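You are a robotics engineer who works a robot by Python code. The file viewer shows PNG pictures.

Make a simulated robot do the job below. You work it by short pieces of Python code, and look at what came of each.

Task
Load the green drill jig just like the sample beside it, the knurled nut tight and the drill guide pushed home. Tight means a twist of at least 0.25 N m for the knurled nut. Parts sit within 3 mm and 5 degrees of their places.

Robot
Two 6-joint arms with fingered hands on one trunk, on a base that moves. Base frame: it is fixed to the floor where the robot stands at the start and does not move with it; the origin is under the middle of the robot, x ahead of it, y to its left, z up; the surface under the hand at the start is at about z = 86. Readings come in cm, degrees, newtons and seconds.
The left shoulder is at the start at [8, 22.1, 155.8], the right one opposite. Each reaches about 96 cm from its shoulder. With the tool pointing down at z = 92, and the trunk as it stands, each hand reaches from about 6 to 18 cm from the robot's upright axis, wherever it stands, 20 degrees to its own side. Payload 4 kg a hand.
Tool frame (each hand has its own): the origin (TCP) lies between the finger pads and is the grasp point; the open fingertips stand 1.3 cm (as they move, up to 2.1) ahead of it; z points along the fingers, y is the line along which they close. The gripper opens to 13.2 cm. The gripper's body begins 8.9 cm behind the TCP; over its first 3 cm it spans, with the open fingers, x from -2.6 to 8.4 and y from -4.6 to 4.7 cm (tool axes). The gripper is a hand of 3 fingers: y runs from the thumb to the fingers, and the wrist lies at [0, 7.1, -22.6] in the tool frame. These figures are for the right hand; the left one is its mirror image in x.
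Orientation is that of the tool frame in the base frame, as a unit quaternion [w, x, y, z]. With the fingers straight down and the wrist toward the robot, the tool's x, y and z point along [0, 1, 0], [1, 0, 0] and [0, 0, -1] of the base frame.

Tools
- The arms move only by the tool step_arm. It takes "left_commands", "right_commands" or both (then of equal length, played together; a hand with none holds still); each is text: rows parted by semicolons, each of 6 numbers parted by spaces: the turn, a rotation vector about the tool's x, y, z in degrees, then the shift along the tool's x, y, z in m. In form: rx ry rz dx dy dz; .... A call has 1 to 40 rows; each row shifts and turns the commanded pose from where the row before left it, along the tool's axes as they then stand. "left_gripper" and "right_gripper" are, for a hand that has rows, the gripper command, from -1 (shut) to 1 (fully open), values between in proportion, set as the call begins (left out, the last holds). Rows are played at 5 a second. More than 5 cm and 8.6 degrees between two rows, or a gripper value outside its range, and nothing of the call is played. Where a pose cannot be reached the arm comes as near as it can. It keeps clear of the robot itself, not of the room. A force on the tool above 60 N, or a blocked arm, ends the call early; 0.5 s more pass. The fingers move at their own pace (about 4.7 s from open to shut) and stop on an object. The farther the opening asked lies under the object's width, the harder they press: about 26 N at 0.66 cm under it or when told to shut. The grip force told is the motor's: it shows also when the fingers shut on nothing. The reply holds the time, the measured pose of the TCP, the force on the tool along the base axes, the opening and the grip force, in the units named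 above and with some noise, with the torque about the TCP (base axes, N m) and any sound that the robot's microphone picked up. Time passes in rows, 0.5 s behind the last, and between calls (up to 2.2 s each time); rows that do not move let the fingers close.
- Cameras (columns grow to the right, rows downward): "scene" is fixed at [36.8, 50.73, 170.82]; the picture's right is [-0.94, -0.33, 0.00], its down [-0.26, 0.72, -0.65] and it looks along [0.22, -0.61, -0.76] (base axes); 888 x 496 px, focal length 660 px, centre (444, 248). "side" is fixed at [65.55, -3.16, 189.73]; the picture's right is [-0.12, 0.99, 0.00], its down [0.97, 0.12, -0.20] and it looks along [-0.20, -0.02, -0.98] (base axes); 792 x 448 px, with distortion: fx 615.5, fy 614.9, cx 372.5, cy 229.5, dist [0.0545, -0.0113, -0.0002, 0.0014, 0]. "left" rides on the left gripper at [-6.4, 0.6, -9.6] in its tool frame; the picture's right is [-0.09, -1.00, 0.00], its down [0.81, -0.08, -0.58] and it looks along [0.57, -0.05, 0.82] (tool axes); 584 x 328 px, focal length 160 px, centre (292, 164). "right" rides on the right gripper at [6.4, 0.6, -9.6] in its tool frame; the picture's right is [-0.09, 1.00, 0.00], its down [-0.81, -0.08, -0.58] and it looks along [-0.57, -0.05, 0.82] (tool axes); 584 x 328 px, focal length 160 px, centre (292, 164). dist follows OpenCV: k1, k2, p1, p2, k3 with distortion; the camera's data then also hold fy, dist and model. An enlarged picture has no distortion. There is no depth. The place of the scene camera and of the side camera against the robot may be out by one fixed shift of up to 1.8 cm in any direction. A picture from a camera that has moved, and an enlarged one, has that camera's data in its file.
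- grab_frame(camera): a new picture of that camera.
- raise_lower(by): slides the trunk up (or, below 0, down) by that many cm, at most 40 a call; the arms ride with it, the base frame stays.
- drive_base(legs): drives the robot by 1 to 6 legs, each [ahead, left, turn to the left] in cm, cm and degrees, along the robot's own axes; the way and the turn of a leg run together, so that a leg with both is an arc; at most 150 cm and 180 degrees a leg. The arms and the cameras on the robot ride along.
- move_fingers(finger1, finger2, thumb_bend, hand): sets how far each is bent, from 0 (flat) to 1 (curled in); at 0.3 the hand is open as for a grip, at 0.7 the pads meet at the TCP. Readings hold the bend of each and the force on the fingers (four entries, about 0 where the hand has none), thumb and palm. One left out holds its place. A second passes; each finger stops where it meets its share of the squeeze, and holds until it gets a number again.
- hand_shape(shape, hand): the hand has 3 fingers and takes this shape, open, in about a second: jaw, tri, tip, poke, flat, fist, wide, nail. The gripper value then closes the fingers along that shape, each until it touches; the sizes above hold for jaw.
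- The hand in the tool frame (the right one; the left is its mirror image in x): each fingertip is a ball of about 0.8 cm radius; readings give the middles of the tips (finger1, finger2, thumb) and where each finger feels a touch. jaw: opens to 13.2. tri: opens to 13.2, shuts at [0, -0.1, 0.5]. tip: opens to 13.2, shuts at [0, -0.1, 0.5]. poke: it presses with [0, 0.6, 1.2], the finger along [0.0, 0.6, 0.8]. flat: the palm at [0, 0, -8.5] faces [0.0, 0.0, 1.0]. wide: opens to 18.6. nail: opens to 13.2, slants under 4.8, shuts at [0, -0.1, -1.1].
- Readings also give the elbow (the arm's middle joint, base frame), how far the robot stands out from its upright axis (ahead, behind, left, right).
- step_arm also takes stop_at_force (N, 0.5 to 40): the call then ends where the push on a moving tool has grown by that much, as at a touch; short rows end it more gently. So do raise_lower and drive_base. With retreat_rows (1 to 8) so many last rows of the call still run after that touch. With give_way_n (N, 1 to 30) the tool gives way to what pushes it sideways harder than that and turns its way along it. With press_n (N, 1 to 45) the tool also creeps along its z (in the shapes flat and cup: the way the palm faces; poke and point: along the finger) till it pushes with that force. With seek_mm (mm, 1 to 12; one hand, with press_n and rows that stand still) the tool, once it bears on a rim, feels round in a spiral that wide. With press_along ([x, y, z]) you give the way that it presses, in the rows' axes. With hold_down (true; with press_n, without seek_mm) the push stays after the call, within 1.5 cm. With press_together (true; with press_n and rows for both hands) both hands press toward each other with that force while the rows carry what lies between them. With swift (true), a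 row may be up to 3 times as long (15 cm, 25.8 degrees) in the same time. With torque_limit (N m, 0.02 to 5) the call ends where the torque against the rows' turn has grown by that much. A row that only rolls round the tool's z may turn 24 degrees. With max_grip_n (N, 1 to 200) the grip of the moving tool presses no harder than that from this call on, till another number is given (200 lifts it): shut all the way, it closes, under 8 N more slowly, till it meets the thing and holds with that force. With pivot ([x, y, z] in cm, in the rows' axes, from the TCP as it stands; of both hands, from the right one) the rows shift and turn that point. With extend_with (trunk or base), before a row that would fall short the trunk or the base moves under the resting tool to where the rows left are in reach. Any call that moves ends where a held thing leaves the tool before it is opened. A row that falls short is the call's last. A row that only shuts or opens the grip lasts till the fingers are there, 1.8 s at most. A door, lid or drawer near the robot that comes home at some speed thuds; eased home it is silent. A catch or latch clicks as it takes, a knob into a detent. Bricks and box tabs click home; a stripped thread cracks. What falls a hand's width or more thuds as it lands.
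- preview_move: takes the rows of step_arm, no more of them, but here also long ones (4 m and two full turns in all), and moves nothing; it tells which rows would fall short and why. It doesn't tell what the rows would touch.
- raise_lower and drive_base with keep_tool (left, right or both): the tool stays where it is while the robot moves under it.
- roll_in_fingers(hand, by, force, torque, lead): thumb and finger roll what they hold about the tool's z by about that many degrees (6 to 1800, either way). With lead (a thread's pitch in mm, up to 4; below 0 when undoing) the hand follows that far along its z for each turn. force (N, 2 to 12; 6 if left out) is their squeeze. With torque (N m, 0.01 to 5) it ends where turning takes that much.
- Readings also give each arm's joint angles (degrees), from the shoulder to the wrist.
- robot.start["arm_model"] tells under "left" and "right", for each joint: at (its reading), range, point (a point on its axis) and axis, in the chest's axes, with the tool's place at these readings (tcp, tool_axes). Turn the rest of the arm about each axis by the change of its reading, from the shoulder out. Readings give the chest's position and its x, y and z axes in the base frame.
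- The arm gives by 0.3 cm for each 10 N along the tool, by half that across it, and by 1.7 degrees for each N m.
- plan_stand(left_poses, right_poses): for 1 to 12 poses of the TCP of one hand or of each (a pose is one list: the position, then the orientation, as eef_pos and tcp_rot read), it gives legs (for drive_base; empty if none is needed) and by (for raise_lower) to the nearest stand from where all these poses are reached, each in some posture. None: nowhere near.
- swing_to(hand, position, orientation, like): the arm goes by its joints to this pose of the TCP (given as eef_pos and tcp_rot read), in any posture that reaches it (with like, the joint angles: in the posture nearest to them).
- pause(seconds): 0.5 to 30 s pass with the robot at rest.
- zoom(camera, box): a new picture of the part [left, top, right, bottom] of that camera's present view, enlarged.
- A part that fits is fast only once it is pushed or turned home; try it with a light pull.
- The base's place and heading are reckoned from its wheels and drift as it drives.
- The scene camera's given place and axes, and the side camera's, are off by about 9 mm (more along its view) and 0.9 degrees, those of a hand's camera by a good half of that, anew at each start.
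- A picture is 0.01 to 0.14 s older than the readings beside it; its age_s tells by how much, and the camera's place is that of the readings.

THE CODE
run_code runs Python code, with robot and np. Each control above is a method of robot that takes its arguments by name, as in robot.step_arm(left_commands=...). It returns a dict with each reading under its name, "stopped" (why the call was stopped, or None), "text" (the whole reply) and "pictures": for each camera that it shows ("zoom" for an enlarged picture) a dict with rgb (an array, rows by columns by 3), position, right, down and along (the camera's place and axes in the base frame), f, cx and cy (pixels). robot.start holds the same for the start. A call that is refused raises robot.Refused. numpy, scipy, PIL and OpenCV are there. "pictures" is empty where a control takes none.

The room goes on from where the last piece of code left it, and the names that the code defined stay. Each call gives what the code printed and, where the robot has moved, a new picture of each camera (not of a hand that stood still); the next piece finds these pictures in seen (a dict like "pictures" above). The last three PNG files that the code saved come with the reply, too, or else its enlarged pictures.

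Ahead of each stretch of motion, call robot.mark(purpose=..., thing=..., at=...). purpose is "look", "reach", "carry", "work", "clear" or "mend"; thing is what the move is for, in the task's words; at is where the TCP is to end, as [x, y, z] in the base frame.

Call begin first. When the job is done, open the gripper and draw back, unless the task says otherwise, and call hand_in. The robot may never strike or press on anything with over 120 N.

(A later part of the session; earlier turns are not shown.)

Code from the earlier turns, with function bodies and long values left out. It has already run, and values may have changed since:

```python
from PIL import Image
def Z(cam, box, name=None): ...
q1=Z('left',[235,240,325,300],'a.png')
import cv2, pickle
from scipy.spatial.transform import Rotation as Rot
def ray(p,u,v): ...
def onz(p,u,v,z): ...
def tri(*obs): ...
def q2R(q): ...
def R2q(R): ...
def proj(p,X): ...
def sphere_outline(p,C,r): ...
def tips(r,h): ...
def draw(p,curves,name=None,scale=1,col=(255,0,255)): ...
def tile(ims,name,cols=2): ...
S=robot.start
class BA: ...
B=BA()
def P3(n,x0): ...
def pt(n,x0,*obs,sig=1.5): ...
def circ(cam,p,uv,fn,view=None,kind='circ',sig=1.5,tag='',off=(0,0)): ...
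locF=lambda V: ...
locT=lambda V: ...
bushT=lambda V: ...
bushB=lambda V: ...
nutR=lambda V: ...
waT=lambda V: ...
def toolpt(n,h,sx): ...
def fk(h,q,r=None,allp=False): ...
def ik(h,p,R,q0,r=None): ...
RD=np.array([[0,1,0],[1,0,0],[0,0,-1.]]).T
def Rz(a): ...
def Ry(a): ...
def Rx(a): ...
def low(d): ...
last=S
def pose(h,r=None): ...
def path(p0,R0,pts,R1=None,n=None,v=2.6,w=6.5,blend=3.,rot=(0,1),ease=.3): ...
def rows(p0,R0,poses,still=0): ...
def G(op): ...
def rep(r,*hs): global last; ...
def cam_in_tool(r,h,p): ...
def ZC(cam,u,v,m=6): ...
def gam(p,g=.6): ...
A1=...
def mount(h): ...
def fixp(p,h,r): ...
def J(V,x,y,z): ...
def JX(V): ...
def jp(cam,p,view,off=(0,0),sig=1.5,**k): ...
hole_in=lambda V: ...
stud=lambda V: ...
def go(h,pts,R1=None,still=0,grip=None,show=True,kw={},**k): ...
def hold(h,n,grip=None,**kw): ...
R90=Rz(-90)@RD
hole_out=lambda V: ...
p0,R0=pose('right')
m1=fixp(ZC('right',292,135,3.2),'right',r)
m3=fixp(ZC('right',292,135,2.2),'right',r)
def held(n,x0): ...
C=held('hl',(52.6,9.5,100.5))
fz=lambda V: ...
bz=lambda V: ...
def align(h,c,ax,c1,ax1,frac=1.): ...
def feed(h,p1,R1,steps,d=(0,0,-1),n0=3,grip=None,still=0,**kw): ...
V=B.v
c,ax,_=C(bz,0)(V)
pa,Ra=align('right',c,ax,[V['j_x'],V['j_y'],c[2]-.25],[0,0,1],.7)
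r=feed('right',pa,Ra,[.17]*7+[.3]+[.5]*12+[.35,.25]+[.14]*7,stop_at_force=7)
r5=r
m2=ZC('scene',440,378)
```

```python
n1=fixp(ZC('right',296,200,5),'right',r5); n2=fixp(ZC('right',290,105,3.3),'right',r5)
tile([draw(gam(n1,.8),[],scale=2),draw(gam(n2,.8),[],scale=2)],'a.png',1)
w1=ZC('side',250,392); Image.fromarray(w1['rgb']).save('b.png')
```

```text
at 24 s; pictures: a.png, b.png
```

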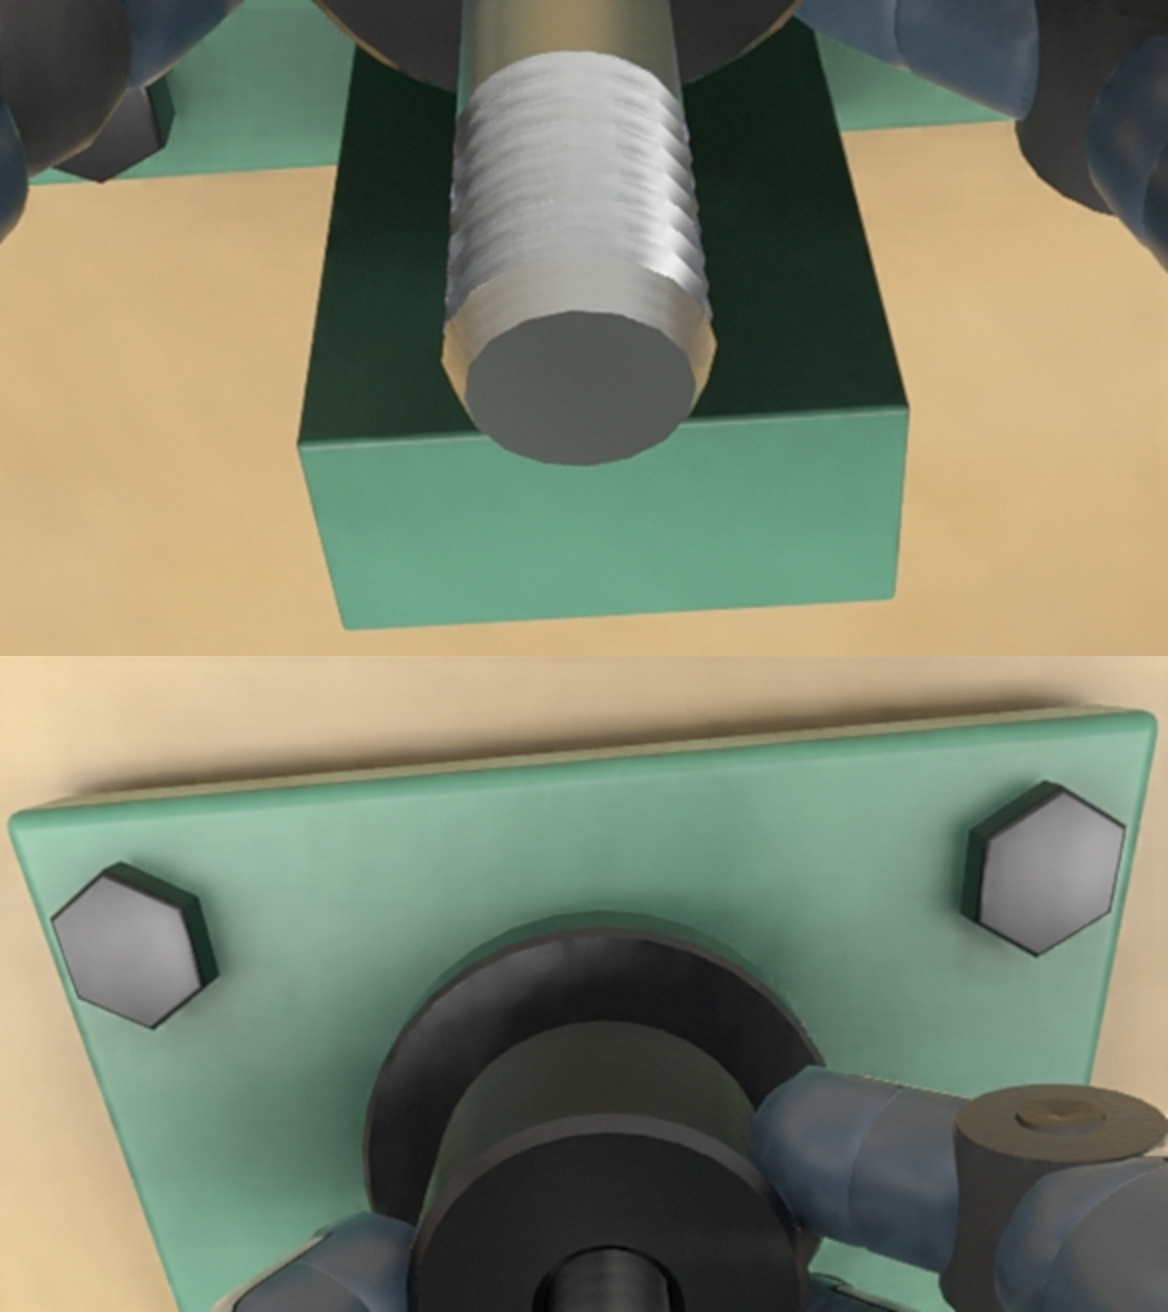

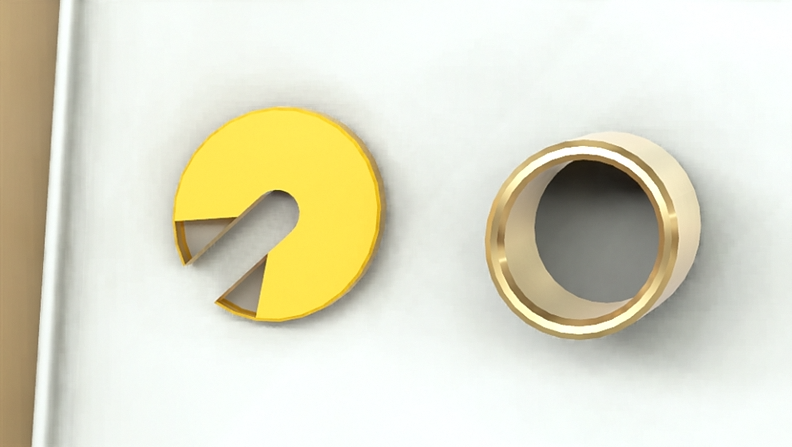

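```python
jp('right',n1,'vR5',sig=1.2,top=(581/2,388/2),til=(298/2,444/2),tir=(909/2,408/2),tor=(895/2,599/2),tol=(344/2,631/2))
jp('right',n2,'vR5',sig=1,b2=(128/2,(949-656)/2),b3=(1049/2,(873-656)/2))
circ('side',w1,[(172,215),(381,214),(277,107),(275,322)],waT,tag='waT')
B.solve(); B.show('right','vR5','j_','bush','wa','tray')
robot.mark(purpose='clear',thing='black locator',at=[54.5,9.3,97.5])
r=hold('right',3,grip=G(7.2))
V=B.v; bx,by=V['bush_x'],V['bush_y']+.08
robot.mark(purpose='reach',thing='brass bush',at=[bx,by,90.9])
p0,R0=pose('right')
if r['right_opening']>4.6:
    r=go('right',[p0+[.4,0,3],[56,8.5,97.3],[bx,by,96.5],[bx,by,90.9]],R90,v=3,blend=4,ease=.25)
    r6=r; k1=fixp(ZC('right',292,135,3),'right',r); draw(k1,[],'a.png',scale=2)
```

```text
cost 115.0
  big circ right locF [ 0.51  0.86 -0.81  0.13 -3.99  1.51]
right_t0=0.05±0.03  right_r0=-0.50±0.12  right_t1=0.49±0.06  right_r1=-0.26±0.08  right_t2=0.74±0.08  right_r2=0.45±0.07
vR5_t0=-0.03±0.02  vR5_r0=0.03±0.07  vR5_t1=-0.02±0.02  vR5_r1=-0.03±0.07  vR5_t2=0.00±0.03  vR5_r2=0.05±0.07
j_x=52.33±0.03  j_y=9.47±0.02  j_a=-1.54±0.09  j_z=87.80±0.09  j_top=95.83±0.09  j_pi=3.34±0.02  j_po=5.50±0.02  j_pw=2.08±0.01  j_pz=93.33±0.09  j_hz=91.25±0.09  j_hr=0.73±0.02  j_r=0.55±0.02  j_bx1=2.99±0.02  j_bx2=-4.43±0.03  j_by=4.99±0.01  j_bz=88.30±0.09  j_th=94.00±4.99  j_hR=0.77±0.06
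bush_x=73.37±0.04  bush_y=-17.00±0.04  bush_z=91.54±0.10  bush_R=2.50±0.01  bush_r=1.90±4.99
wa_x=73.89±0.04  wa_y=-25.83±0.05  wa_z=87.39±0.12  wa_R=2.81±0.01
tray_z=86.58±0.10
t 25.7 stopped None chest [0.56, 0.09, 138.97] base [-0.24, 0.12, -0.1]
   left_mean force [0.18, 0.09, 0.15]
   right_mean force [-0.18, 0.01, -0.08]
   right joints allow a turn about the tool's z of [40.0, -50.0]
  right [52.23  9.53 91.01] yaw -89.89 z [ 0.014 -0.014 -1.   ] F [0.4, 0.2, 0.5] M [0.0, -0.01, -0.02] open 7.08 grip 0.0 [0.0, 0.0, 0.0, 0.0, 0.0, 0.0] 
    tips [[1.21, 4.35, 0.48], [-1.27, 4.34, 0.52], [-0.02, -4.49, 0.41]] q [-29.6, 20.8, 0.0, 89.9, 32.9, -88.3, 124.9]
t 30.7 stopped None chest [0.51, 0.02, 139.07] base [-0.24, 0.12, -0.1]
   right joints allow a turn about the tool's z of [70.0, -10.0]
  right [ 73.39 -16.98  90.87] yaw -90.34 z [-0.004  0.    -1.   ] F [0.4, 0.0, 0.9] M [-0.01, 0.0, -0.03] open 7.08 grip 0.1 [0.1, 0.0, 0.0, 0.1, 0.0, 0.0] 
    tips [[1.21, 4.35, 0.48], [-1.27, 4.34, 0.52], [-0.02, -4.49, 0.41]] q [1.7, 49.3, 0.0, 40.7, 39.9, -91.0, 88.9]
at 31 s; pictures: scene, right, side, a.png
```

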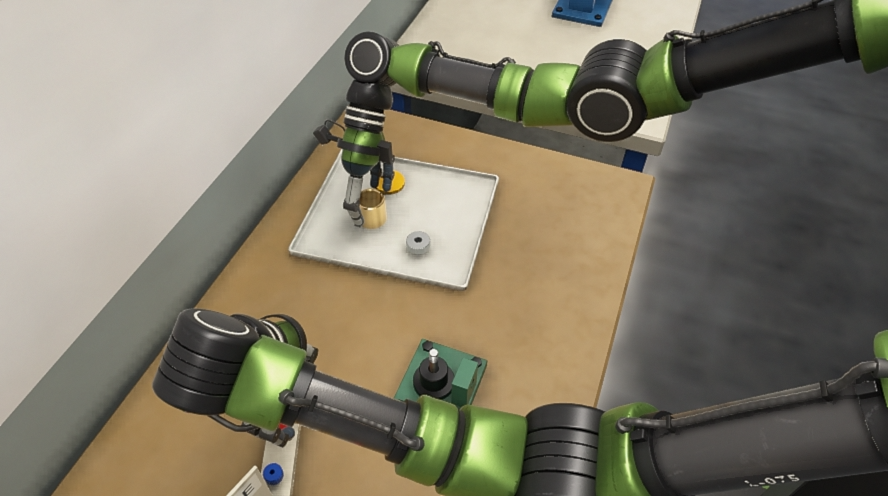

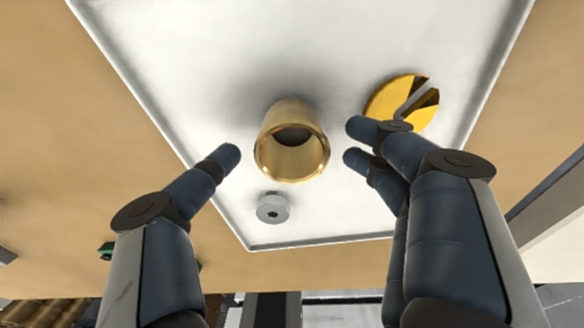

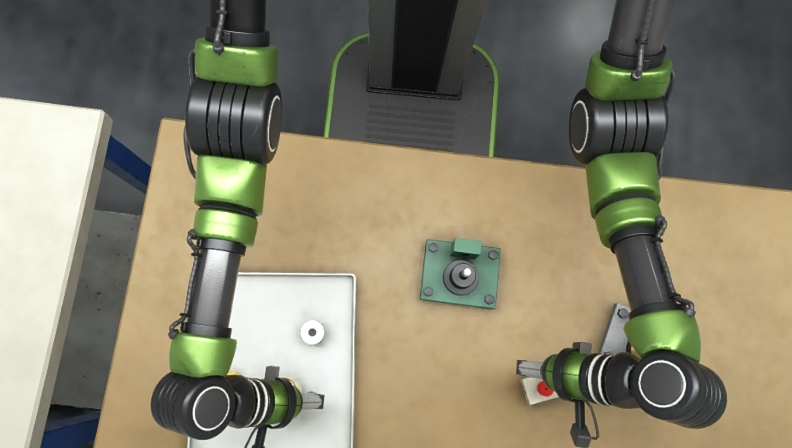

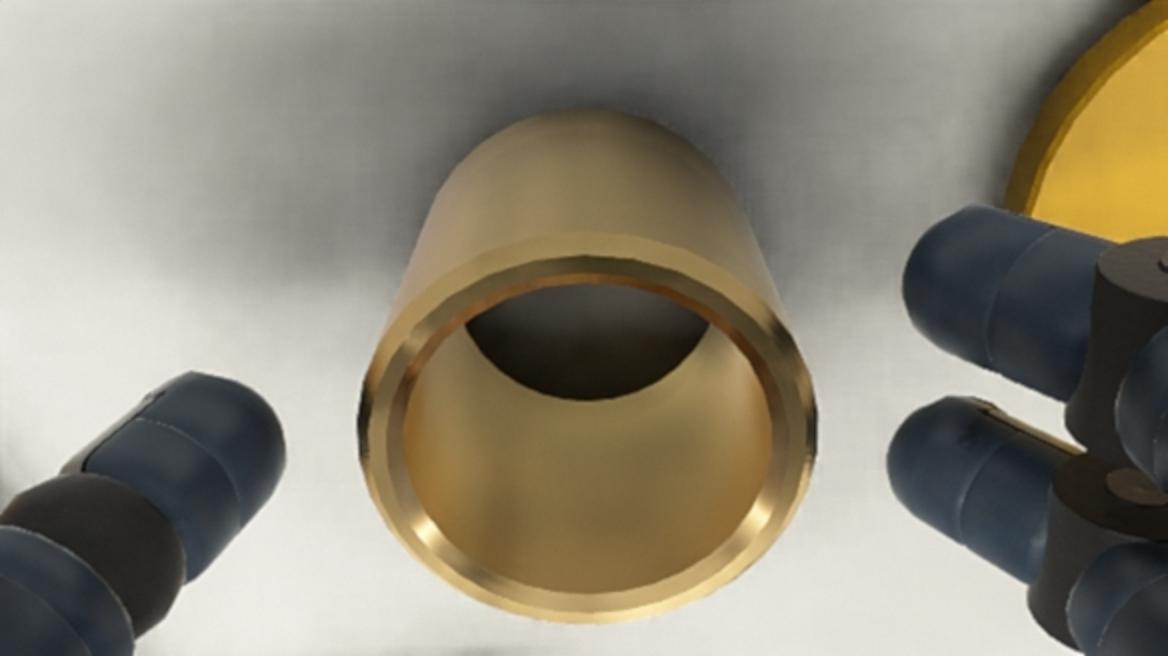

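```python
kw_=fixp(ZC('right',402,104,4.2),'right',r6); kn_=fixp(ZC('right',273,210),'right',r6)
sl=ZC('side',463,272); cl_=ZC('scene',440,372)
tile([draw(kw_,[]),draw(kn_,[]),draw(gam(sl,.7),[]),draw(gam(cl_,.7),[])],'c.png')
r=hold('right',2,grip=-1,max_grip_n=20)
if r['right_finger_force']>6:
    robot.mark(purpose='carry',thing='brass bush',at=[52.3,9.55,93.0])
    p0,R0=pose('right')
    r=go('right',[p0+[0,0,4],[57,2,101.8],[52.2,9.55,101.8],[52.2,9.55,97.0]],R90,v=2.8,blend=3.2,ease=.25)
    r7=r; m1=fixp(ZC('right',292,135,3),'right',r); m2=ZC('scene',436,360); m3=fixp(ZC('right',292,100,3.3),'right',r)
    Image.fromarray(gam(m2,.8)['rgb']).save('a.png'); tile([draw(m1,[],scale=2),draw(gam(m3,.8),[],scale=2)],'b.png',1)
```

```text
t 32.4 stopped None chest [0.53, 0.04, 139.07] base [-0.24, 0.12, -0.1]
   left_mean force [0.04, 0.13, -0.07]
   right_mean force [0.08, 0.11, 0.1]
   right_touch [[0.99, 2.39, 0.53], [-0.91, 2.38, 0.49], [0.04, -2.24, 0.41]]
   right joints allow a turn about the tool's z of [70.0, -10.0]
  right [ 73.36 -16.94  90.83] yaw -90.34 z [-0.006  0.    -1.   ] F [0.4, 0.8, 1.1] M [-0.05, 0.04, 0.03] open 4.25 grip 20.5 [9.1, 8.6, 0.1, 0.0, 18.1, 0.0] 
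    tips [[1.27, 2.9, 0.51], [-1.27, 2.96, 0.5], [-0.03, -2.92, 0.32]] q [1.6, 49.2, 0.0, 40.8, 39.9, -91.0, 89.0]
t 37.1 stopped None chest [0.42, 0.08, 139.05] base [-0.24, 0.12, -0.1]
   right_touch [[1.03, 2.44, 0.44], [-0.87, 2.39, 0.48], [0.06, -2.32, 0.36]]
   right joints allow a turn about the tool's z of [40.0, -30.0]
  right [51.89  9.53 97.05] yaw -89.77 z [ 0.006 -0.002 -1.   ] F [0.1, 0.2, -2.7] M [0.01, 0.02, 0.02] open 4.27 grip 20.3 [9.5, 9.1, 0.1, 0.0, 18.3, 0.1] 
    tips [[1.27, 2.9, 0.51], [-1.27, 2.96, 0.5], [-0.03, -2.92, 0.32]] q [-29.4, 23.4, 0.0, 96.2, 34.1, -95.8, 129.9]
at 37 s; pictures: scene, right, side, c.png, a.png, b.png
```

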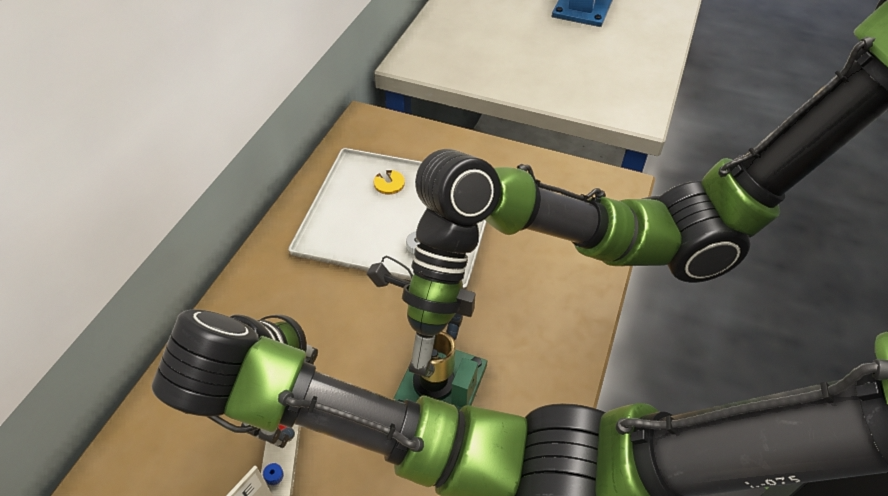

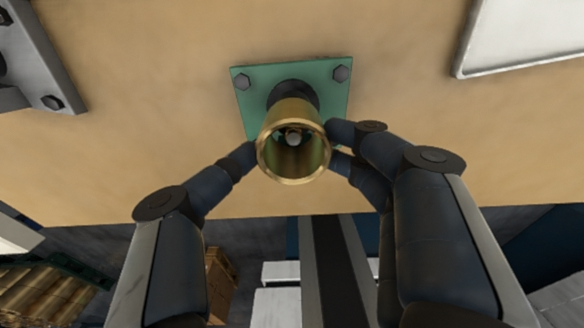

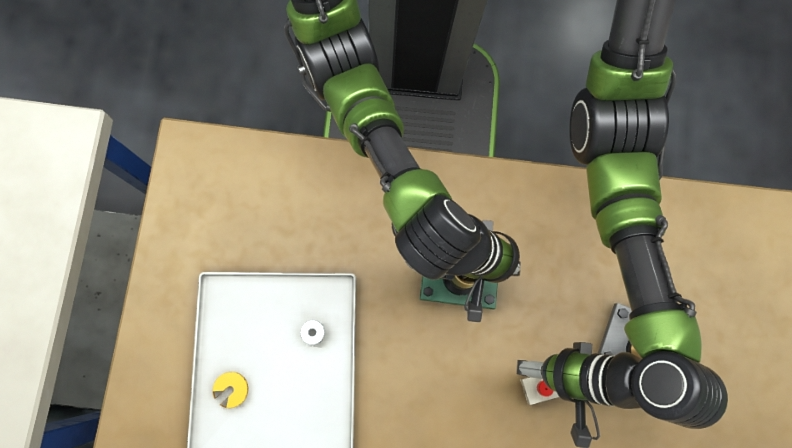

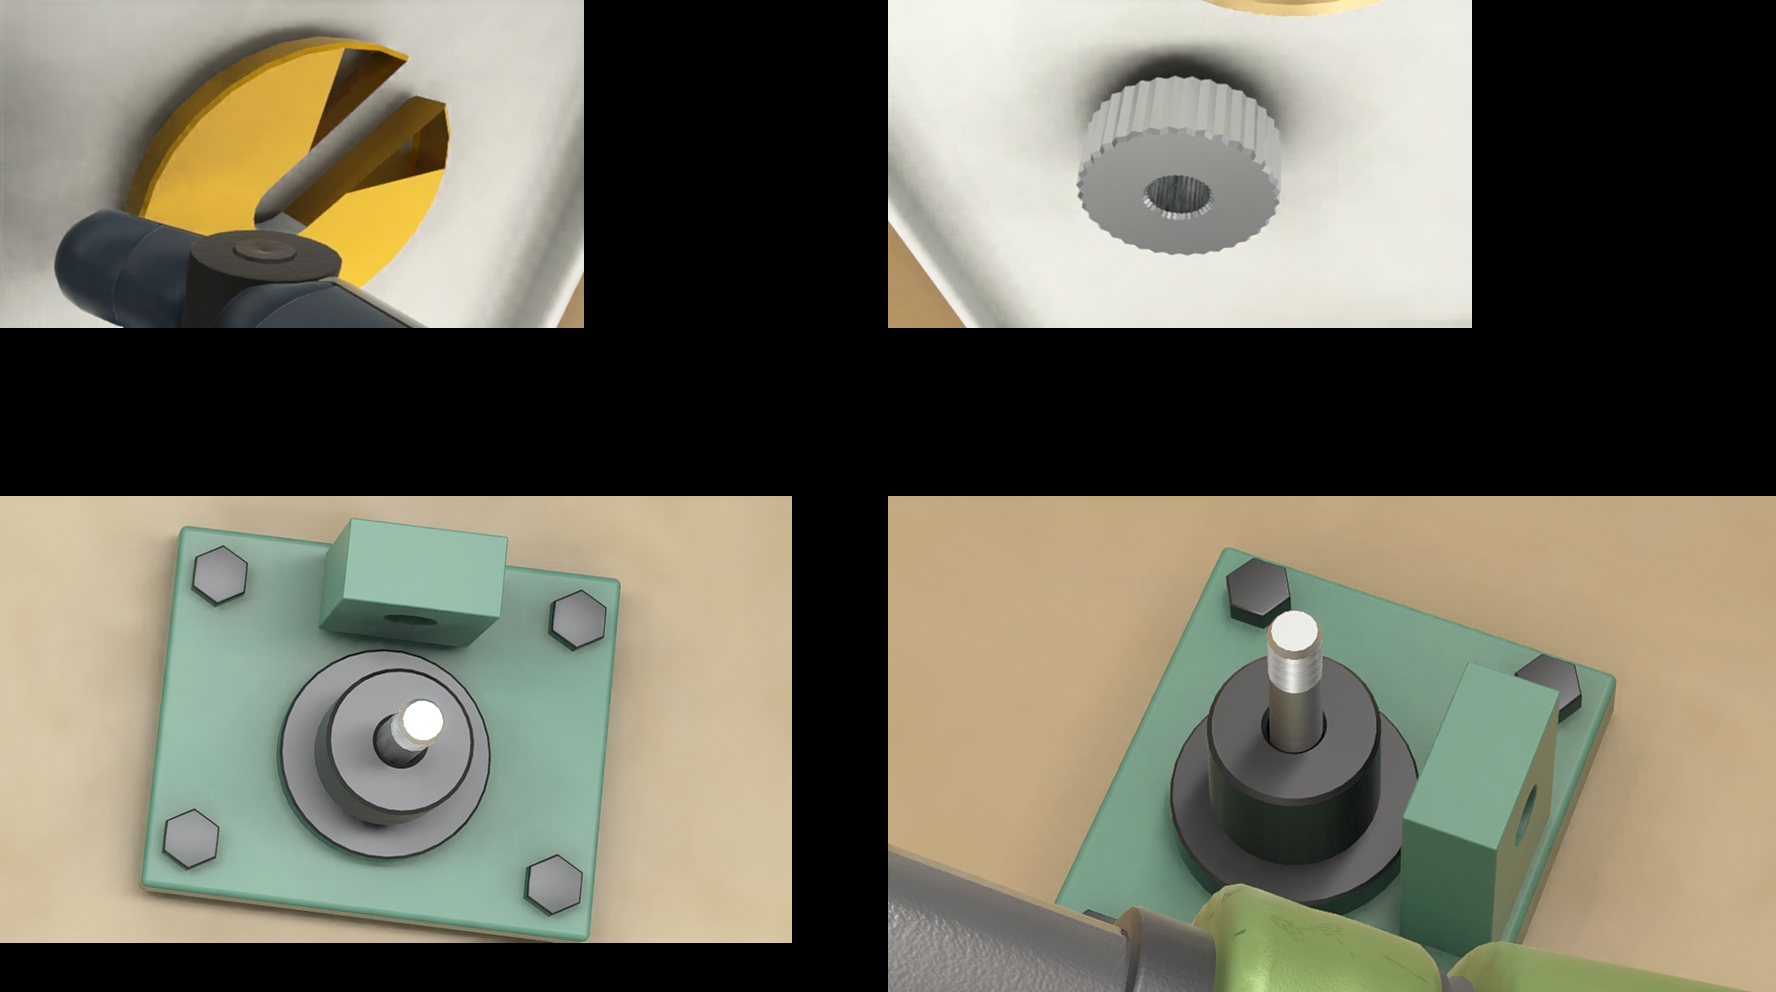

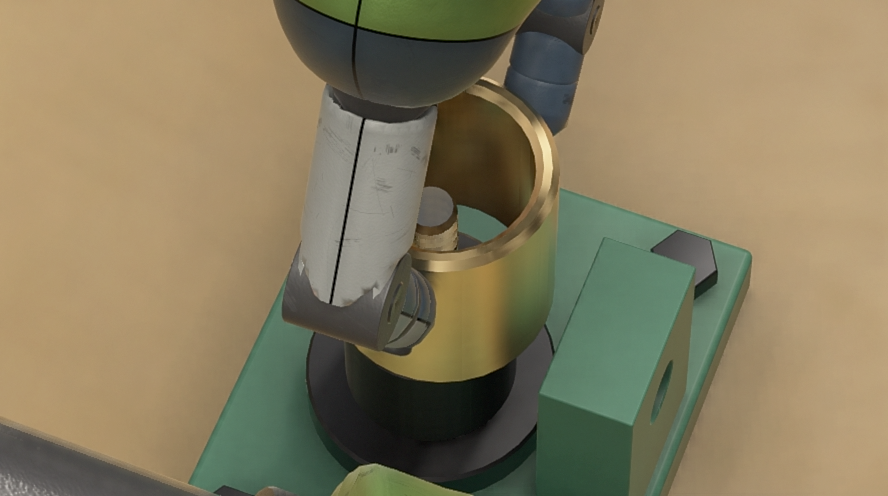

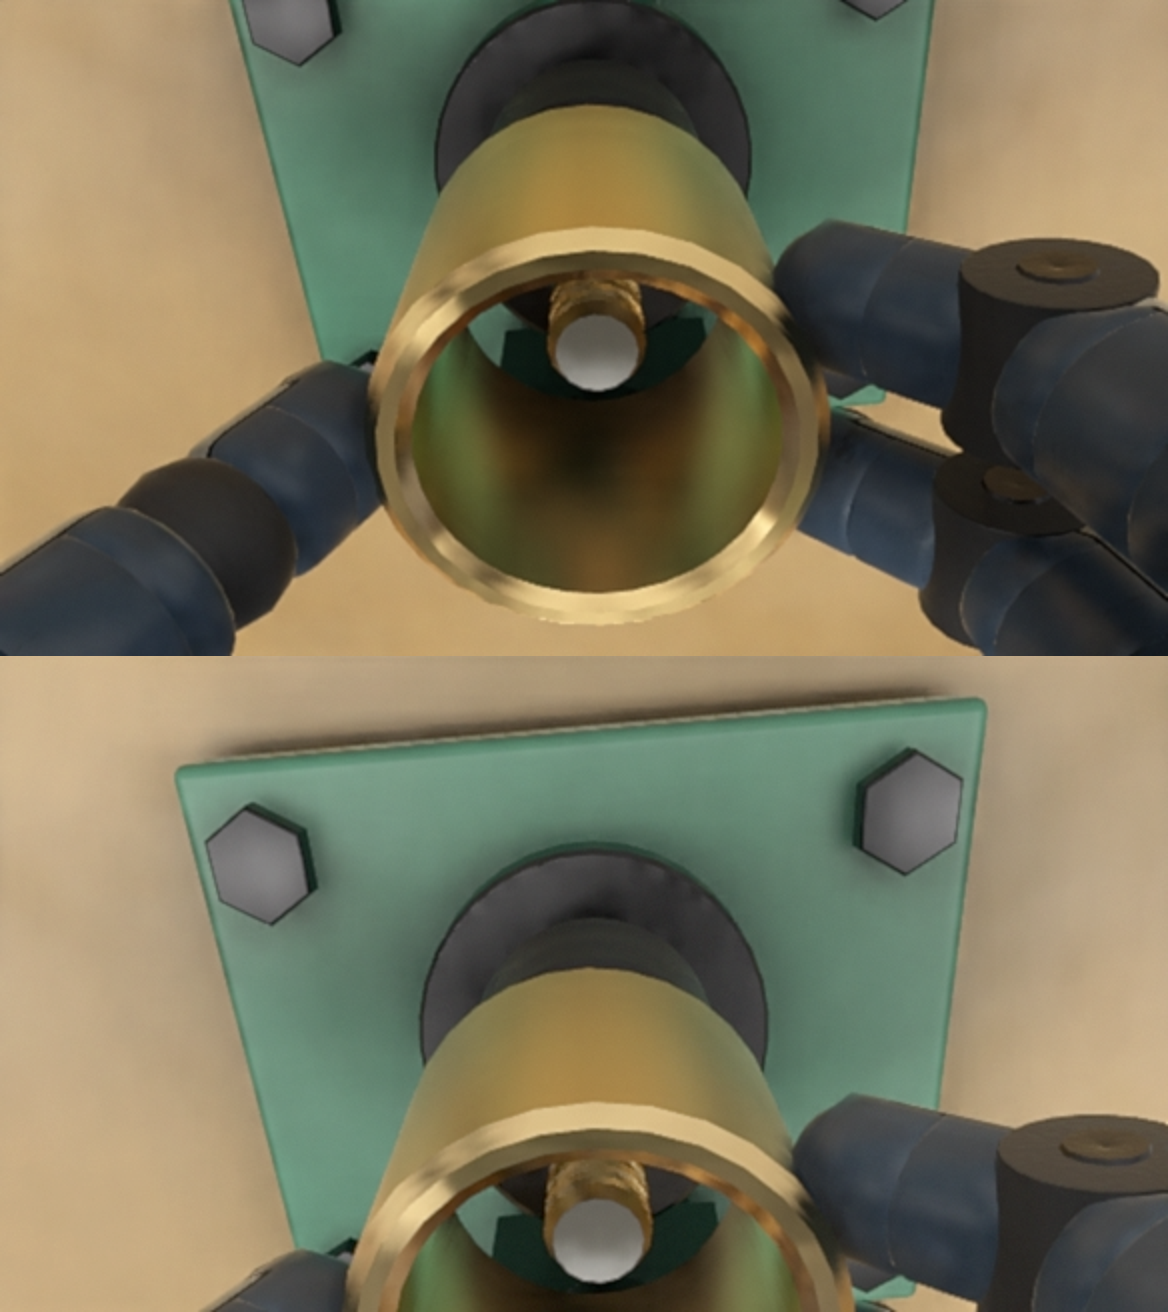

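```python
# view at the bush
B.var('bush_c',.15,.08); B.v['bush_r']=2.0
bT=lambda V:[V['bush_x'],V['bush_y'],V['bush_z']-V['bush_c'],V['bush_R']]; bTi=lambda V:[V['bush_x'],V['bush_y'],V['bush_z']-V['bush_c'],V['bush_r']]
circ('right',k1,np.array([(358,425),(818,425),(590,625),(588,231)])/2,bT,'vR6',sig=1,tag='bT')
circ('right',k1,np.array([(404,432),(772,432),(588,283)])/2,bTi,'vR6',sig=1,tag='bTi')
circ('right',k1,np.array([(588,401)])/2,lambda V:[V['bush_x'],V['bush_y'],V['tray_z']+V['bush_c'],V['bush_r']],'vR6',sig=1,tag='bBi')
circ('right',k1,np.array([(586,110)])/2,lambda V:[V['bush_x'],V['bush_y'],V['tray_z']+V['bush_c'],V['bush_R']],'vR6',sig=1,tag='bB')
pt('nut',(0,0,0),('right',kn_,1179-888,197.5,'vR6')); 
pt('w1',(75,-28,87),('right',kw_,444,104,'vR6'),sig=2.5);pt('w2',(76,-27,87),('right',kw_,407,60,'vR6'),sig=2.5)
for a,x in zip('xyz',(63,-13,88)): B.prior['nut_'+a]=(x,20)
circ('right',kw_,[(139,214),(200,112),(330,44),(447,165),(400,248)],waT,'vR6',sig=2,tag='waT')
# locator on the jig
B.var('lj_x',52.33,.2);B.var('lj_y',9.47,.2)
ljF=lambda V:[V['lj_x'],V['lj_y'],V['j_z']+V['loc_fz']-V['tray_z'],V['loc_R']]; ljT=lambda V:[V['lj_x'],V['lj_y'],V['j_z']+V['loc_z']-.1-V['tray_z'],V['loc_r']]
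circ('side',sl,[(280,754),(491,754),(385,649),(385,858)],ljF,off=(0,496),tag='ljF');circ('side',sl,[(328,741),(474,741),(401,668),(401,814)],ljT,off=(0,496),tag='ljT')
circ('scene',cl_,[(1207,730),(1382,730),(1294,805)],ljT,off=(888,496),tag='ljT');circ('scene',cl_,[(1170,795)],ljF,off=(888,496),tag='ljF')
circ('right',m3,(np.array([(420,1025),(769,1022),(594,850)])-[0,656])/2,ljF,'vR7',sig=1,tag='ljF')
jp('right',m3,'vR7',sig=1,b2=(258/2,(867-656)/2),b3=(911.5/2,(813.5-656)/2),top=(598/2,(1241-656)/2))
C=held('hb',(51.9,9.5,97.7)); tz=lambda V:-V['bush_c']; bz2=lambda V:V['tray_z']+V['bush_c']-V['bush_z']
circ('right',m1,np.array([(369,405),(829,425),(600,625),(597,227)])/2,C(tz,'bush_R'),'vR7','circn',sig=1,tag='hbT')
circ('right',m1,np.array([(412,432),(781,432),(597,278)])/2,C(tz,'bush_r'),'vR7','circn',sig=1,tag='hbTi')
circ('right',m1,np.array([(596,401),(468,325),(717,325)])/2,C(bz2,'bush_r'),'vR7','circn',sig=1,tag='hbBi')
circ('right',m1,np.array([(593,104),(490,135),(697,137)])/2,C(bz2,'bush_R'),'vR7','circn',sig=1,tag='hbB')
circ('scene',m2,[(559,172),(443,273)],C(tz,'bush_R'),None,'circn',tag='hbT')
circ('scene',m2,[(443,382),(515,360),(375,362)],C(bz2,'bush_R'),None,'circn',tag='hbB')
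B.solve(); B.show('right','vR6','vR7','j_','lj','hb','bush','wa','w1','w2','nut','tray')
print('bottom',C(bz2,0)(B.v)[0])
```

```text
cost 145.1
  big circ right locF [ 0.53  0.93 -0.92  0.01 -3.92  1.53]
right_t0=0.03±0.03  right_r0=-0.40±0.10  right_t1=0.49±0.06  right_r1=-0.27±0.07  right_t2=0.75±0.07  right_r2=0.41±0.07
vR6_t0=0.01±0.02  vR6_r0=0.04±0.07  vR6_t1=-0.01±0.02  vR6_r1=0.02±0.07  vR6_t2=-0.00±0.03  vR6_r2=-0.01±0.07
vR7_t0=-0.06±0.02  vR7_r0=0.07±0.07  vR7_t1=-0.05±0.02  vR7_r1=-0.10±0.07  vR7_t2=-0.00±0.03  vR7_r2=-0.02±0.07
j_x=52.30±0.03  j_y=9.47±0.02  j_a=-1.51±0.09  j_z=87.81±0.09  j_top=95.84±0.09  j_pi=3.34±0.01  j_po=5.50±0.02  j_pw=2.08±0.01  j_pz=93.34±0.09  j_hz=91.26±0.09  j_hr=0.73±0.02  j_r=0.55±0.02  j_bx1=3.00±0.02  j_bx2=-4.42±0.03  j_by=4.99±0.01  j_bz=88.31±0.09  j_th=94.00±4.99  j_hR=0.76±0.05
lj_x=52.34±0.03  lj_y=9.47±0.03
hb_x=51.96±0.03  hb_y=9.50±0.03  hb_z=97.74±0.09  hb_a=-0.51±0.26  hb_b=-0.34±0.27
bush_x=73.36±0.03  bush_y=-16.99±0.03  bush_z=91.53±0.09  bush_R=2.50±0.01  bush_r=2.00±0.01  bush_c=0.15±0.03
wa_x=73.88±0.04  wa_y=-25.82±0.04  wa_z=87.39±0.10  wa_R=2.80±0.01
w1_x=75.47±0.04  w1_y=-28.08±0.07  w1_z=87.37±0.13
w2_x=76.28±0.04  w2_y=-27.12±0.07  w2_z=87.40±0.13
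nut_x=63.59±0.03  nut_y=-13.69±0.03  nut_z=88.45±0.09  nut_R=1.99±0.02  nut_r=0.70±0.02
tray_z=86.57±0.09
bottom [52.001  9.531 92.921]
at 37 s; pictures: none, as the robot has not moved
```

```python
V=B.v; c,ax,_=C(bz2,0)(V)
pa,Ra=align('right',c,ax,[V['lj_x'],V['lj_y'],c[2]-.6],[0,0,1],.8); print(pa)
r=feed('right',pa,Ra,[.17]*6+[.3]*6+[.2]+[.13]*7,stop_at_force=7)
r8=r; m2=ZC('scene',440,372); Image.fromarray(gam(m2,.8)['rgb']).save('a.png')
m1=fixp(ZC('right',292,135,2.6),'right',r); draw(gam(m1,.8),[],'b.png',scale=2)
```

```text
[52.259  9.486 96.451]
t 42.4 stopped stopped in row 23 (right hand): the force on the tool changed by as much as was asked; the commanded pose now lies on the row's line, as far along as the tool got chest [0.42, 0.08, 139.04] base [-0.24, 0.12, -0.1]
   right_touch [[1.06, 2.44, 0.52], [-0.88, 2.34, 0.5], [0.03, -2.27, 0.29]]
   right joints allow a turn about the tool's z of [40.0, -40.0]
   stopped in row 23 (right hand) the force on the tool changed by as much as was asked; the commanded pose now lies on the row's line, as far along as the tool got
  right [52.37  9.63 93.01] yaw -89.77 z [-0.006 -0.008 -1.   ] F [-0.1, -0.3, -1.8] M [-0.01, 0.01, -0.02] open 4.25 grip 19.9 [10.3, 9.7, 0.1, 0.0, 19.6, 0.0] 
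    tips [[1.27, 2.9, 0.51], [-1.27, 2.96, 0.5], [-0.03, -2.92, 0.32]] q [-29.1, 22.1, 0.0, 91.1, 34.1, -91.2, 126.5]
at 42 s; pictures: scene, right, side, a.png, b.png
```

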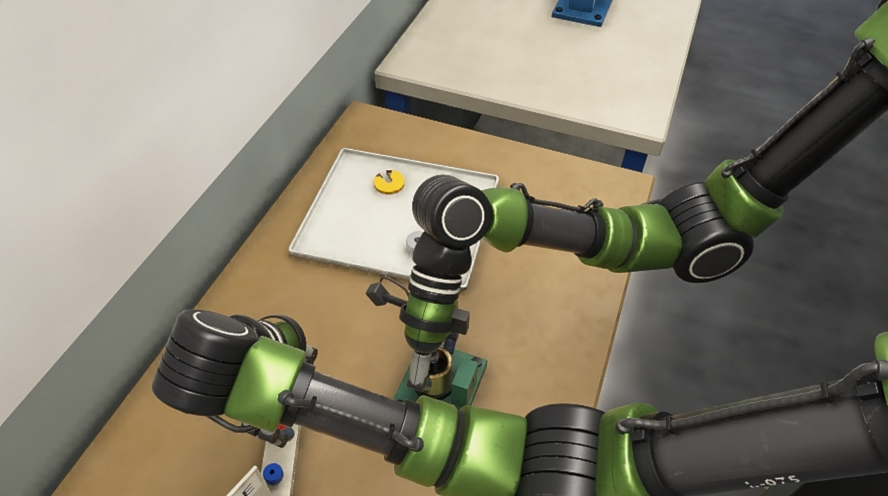

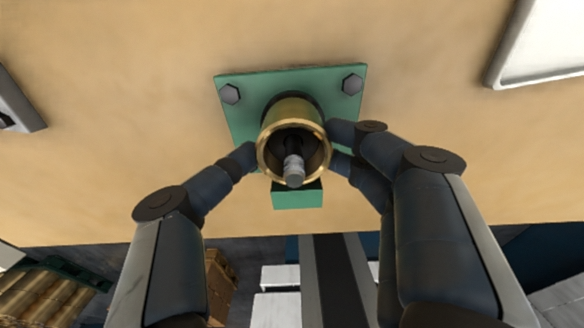

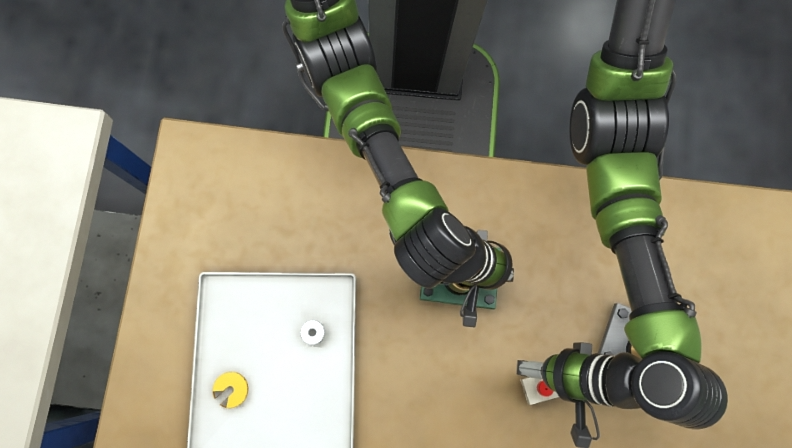

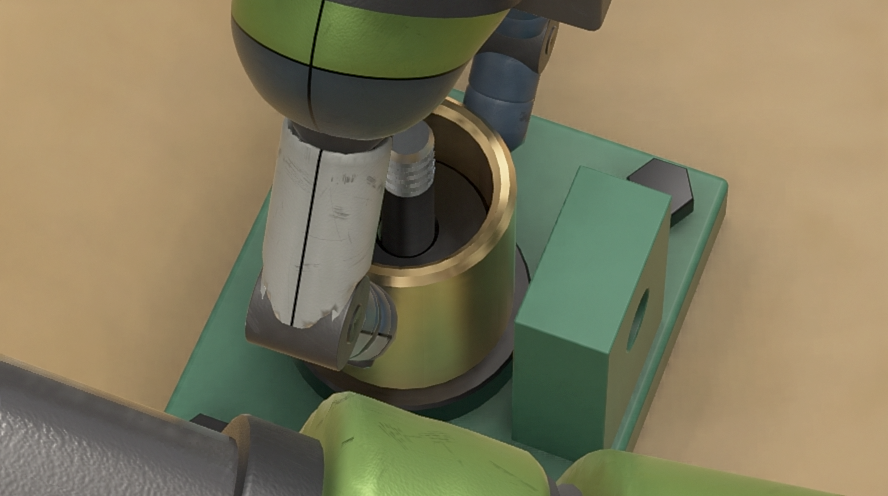

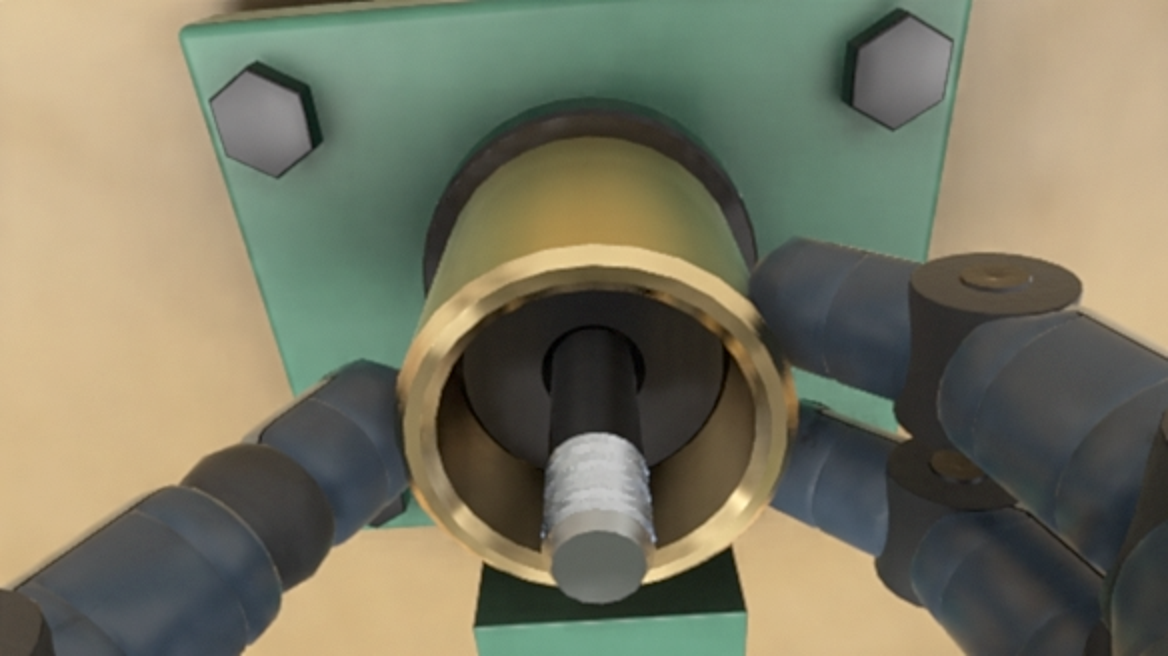

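```python
V=B.v
c=B.corr(fixp(q1,'left',S),'left',view='vL0'); sc=np.array([V['snut_x'],V['snut_y']])
sa=np.degrees(np.arctan2(V['sp3_y']-V['sp1_y'],V['sp3_x']-V['sp1_x']))-90; print('sample yaw',sa,'centre',sc,V['snut_z'])
def oncyl(c,u,v,cen,R):
    o,d=ray(c,u,v); a=d[:2]@d[:2]; b=2*d[:2]@(o[:2]-cen); cc=(o[:2]-cen)@(o[:2]-cen)-R*R
    t=(-b-np.sqrt(b*b-4*a*cc))/2/a; return o+t*d
for uv in [(247,79),(247,120),(301,89),(300,128)]:
    P=oncyl(c,*uv,sc,2.8); print(uv,P,np.degrees(np.arctan2(*(P[:2]-sc)[::-1]))-sa)
for uv in [(232,165),(228,234)]: print('nut',oncyl(c,*uv,sc,1.97))
wc=np.array([V['wa_x'],V['wa_y']]); m=np.array([V['w1_x']+V['w2_x'],V['w1_y']+V['w2_y']])/2-wc
print('tray slot',np.degrees(np.arctan2(m[1],m[0])))
c=B.corr(w1,'side')
e=[onz(c,*uv,87.39) for uv in [(186,266),(262,196),(215,301),(293,230),(277,190),(300,213)]]; print(np.array(e)-[*wc,0])
print([np.degrees(np.arctan2(*(e[i]-e[i+1])[:2][::-1])) for i in (0,2)])
# pitch
c=B.corr(A1[2],'right',view='vR1'); jc=np.array([V['j_x'],V['j_y']])
zs=np.linspace(94.2,95.7,151); d=c['position'][:2]-jc; d/=np.linalg.norm(d)
uv=proj(c,[[*(jc+.55*d),z] for z in zs]); g=cv2.cvtColor(A1[2]['rgb'],cv2.COLOR_RGB2GRAY).astype(np.float32)
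val=cv2.remap(g,uv[:,0].astype(np.float32)[None],uv[:,1].astype(np.float32)[None],cv2.INTER_LINEAR)[0]
from scipy.signal import find_peaks
print('crests',zs[find_peaks(val,prominence=8)[0]])
for tl in (0,4,8,12,16):
    T=Rot.from_euler('y',tl,degrees=True).as_matrix()
    for P,a in [([73.9,-25.8,87.9],-42),([73.9,-25.8,87.9],-85),([73.9,-25.8,91.5],-85),([52.3,9.5,95],-135),([52.3,9.5,97.8],-135)]:
        q,e=ik('right',np.array(P),Rz(a)@RD@T,[0,25,0,60,35,-80,90],last); print('  R',tl,P,a,np.round(q),round(e,2))
```

```text
sample yaw -16.703323694669052 centre [61.093 39.299] 96.56077909934504
(247, 79) [60.963 36.503 93.814] -75.9640556778357
(247, 120) [60.887 36.507 94.674] -77.52643808880579
(301, 89) [59.715 36.862 93.834] -102.78179529603322
(300, 128) [59.705 36.868 94.659] -103.01009082183654
nut [61.151 37.33  95.246]
nut [61.103 37.33  96.522]
tray slot -41.68640736845404
[[ 1.583 -2.214 87.39 ]
 [-0.426 -0.449 87.39 ]
 [ 2.401 -1.307 87.39 ]
 [ 0.368  0.508 87.39 ]
 [-0.621 -0.07  87.39 ]
 [-0.09   0.632 87.39 ]]
[np.float64(-41.319436415993074), np.float64(-41.758426480469595)]
crests [94.26 94.43 94.6  94.77 94.95 95.13 95.3  95.48]
  R 0 [73.9, -25.8, 87.9] -42 [   7.   62.    0.   12.   22. -100.   34.] 3.4
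  R 0 [73.9, -25.8, 87.9] -85 [  9.  61.   0.  12.  39. -84.  68.] 0.83
  R 0 [73.9, -25.8, 91.5] -85 [  9.  61.   0.  17.  39. -90.  72.] 0.0
  R 0 [52.3, 9.5, 95] -135 [-34.  19.   0. 100.   7. -79. 170.] 0.0
  R 0 [52.3, 9.5, 97.8] -135 [-34.  20.   0. 102.   7. -83. 171.] 0.0
  R 4 [73.9, -25.8, 87.9] -42 [   8.   62.    0.   12.   25. -100.   31.] 2.88
  R 4 [73.9, -25.8, 87.9] -85 [ 10.  57.   0.  19.  40. -86.  68.] 0.0
  R 4 [73.9, -25.8, 91.5] -85 [ 10.  52.   0.  35.  40. -95.  75.] 0.0
  R 4 [52.3, 9.5, 95] -135 [-36.  18.   0. 100.   3. -78. 170.] 0.0
  R 4 [52.3, 9.5, 97.8] -135 [-36.  20.   0. 103.   3. -82. 170.] 0.0
  R 8 [73.9, -25.8, 87.9] -42 [  9.  61.   0.  12.  27. -99.  29.] 2.4
  R 8 [73.9, -25.8, 87.9] -85 [ 10.  49.   0.  35.  40. -89.  70.] 0.0
  R 8 [73.9, -25.8, 91.5] -85 [ 10.  47.   0.  44.  41. -95.  75.] 0.0
  R 8 [52.3, 9.5, 95] -135 [-38.  18.   0. 100.  -1. -78. 170.] 0.0
  R 8 [52.3, 9.5, 97.8] -135 [-38.  20.   0. 103.  -1. -82. 169.] 0.0
  R 12 [73.9, -25.8, 87.9] -42 [ 10.  61.   0.  12.  29. -99.  26.] 1.97
  R 12 [73.9, -25.8, 87.9] -85 [ 10.  44.   0.  44.  42. -89.  69.] 0.0
  R 12 [73.9, -25.8, 91.5] -85 [ 10.  44.   0.  51.  42. -94.  74.] 0.0
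  R 12 [52.3, 9.5, 95] -135 [-40.  17.   0. 100.  -6. -77. 169.] 0.0
  R 12 [52.3, 9.5, 97.8] -135 [-40.  19.   0. 103.  -6. -81. 169.] 0.0
  R 16 [73.9, -25.8, 87.9] -42 [ 11.  61.   0.  12.  31. -98.  23.] 1.59
  R 16 [73.9, -25.8, 87.9] -85 [ 11.  41.   0.  50.  43. -89.  68.] 0.0
  R 16 [73.9, -25.8, 91.5] -85 [ 11.  40.   0.  57.  43. -93.  72.] 0.0
  R 16 [52.3, 9.5, 95] -135 [-41.  17.   0. 100. -10. -76. 169.] 0.0
  R 16 [52.3, 9.5, 97.8] -135 [-41.  19.   0. 103. -10. -80. 169.] 0.0
at 42 s; pictures: none, as the robot has not moved
```

```python
robot.mark(purpose='clear',thing='brass bush',at=list(map(float,pose('right')[0])))
r=rep(robot.hand_shape(shape='tip',hand='right'),'right'); print(r['right_bend'],r['right_shape'])
r9=r
g=robot.grab_frame(camera='right')['pictures']['right']; draw(g,[],'a.png',scale=2)
```

```text
t 43.3 stopped None chest [0.4, 0.07, 139.05] base [-0.24, 0.12, -0.1]
  right [52.36  9.49 92.98] yaw -89.88 z [-0.004 -0.006 -1.   ] F [0.1, 0.7, -0.3] M [0.01, 0.01, 0.01] open 13.12 grip 0.0 [0.0, 0.0, 0.0, 0.0, 0.0, 0.0] 
    tips [[1.23, 7.24, 0.59], [-1.21, 6.82, 0.75], [-0.05, -7.44, 0.53]] q [-29.1, 22.0, 0.0, 91.1, 34.2, -91.1, 126.4]
[0.31, 0.33, 0.3] tip
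at 43 s; pictures: scene, right, side, a.png
```

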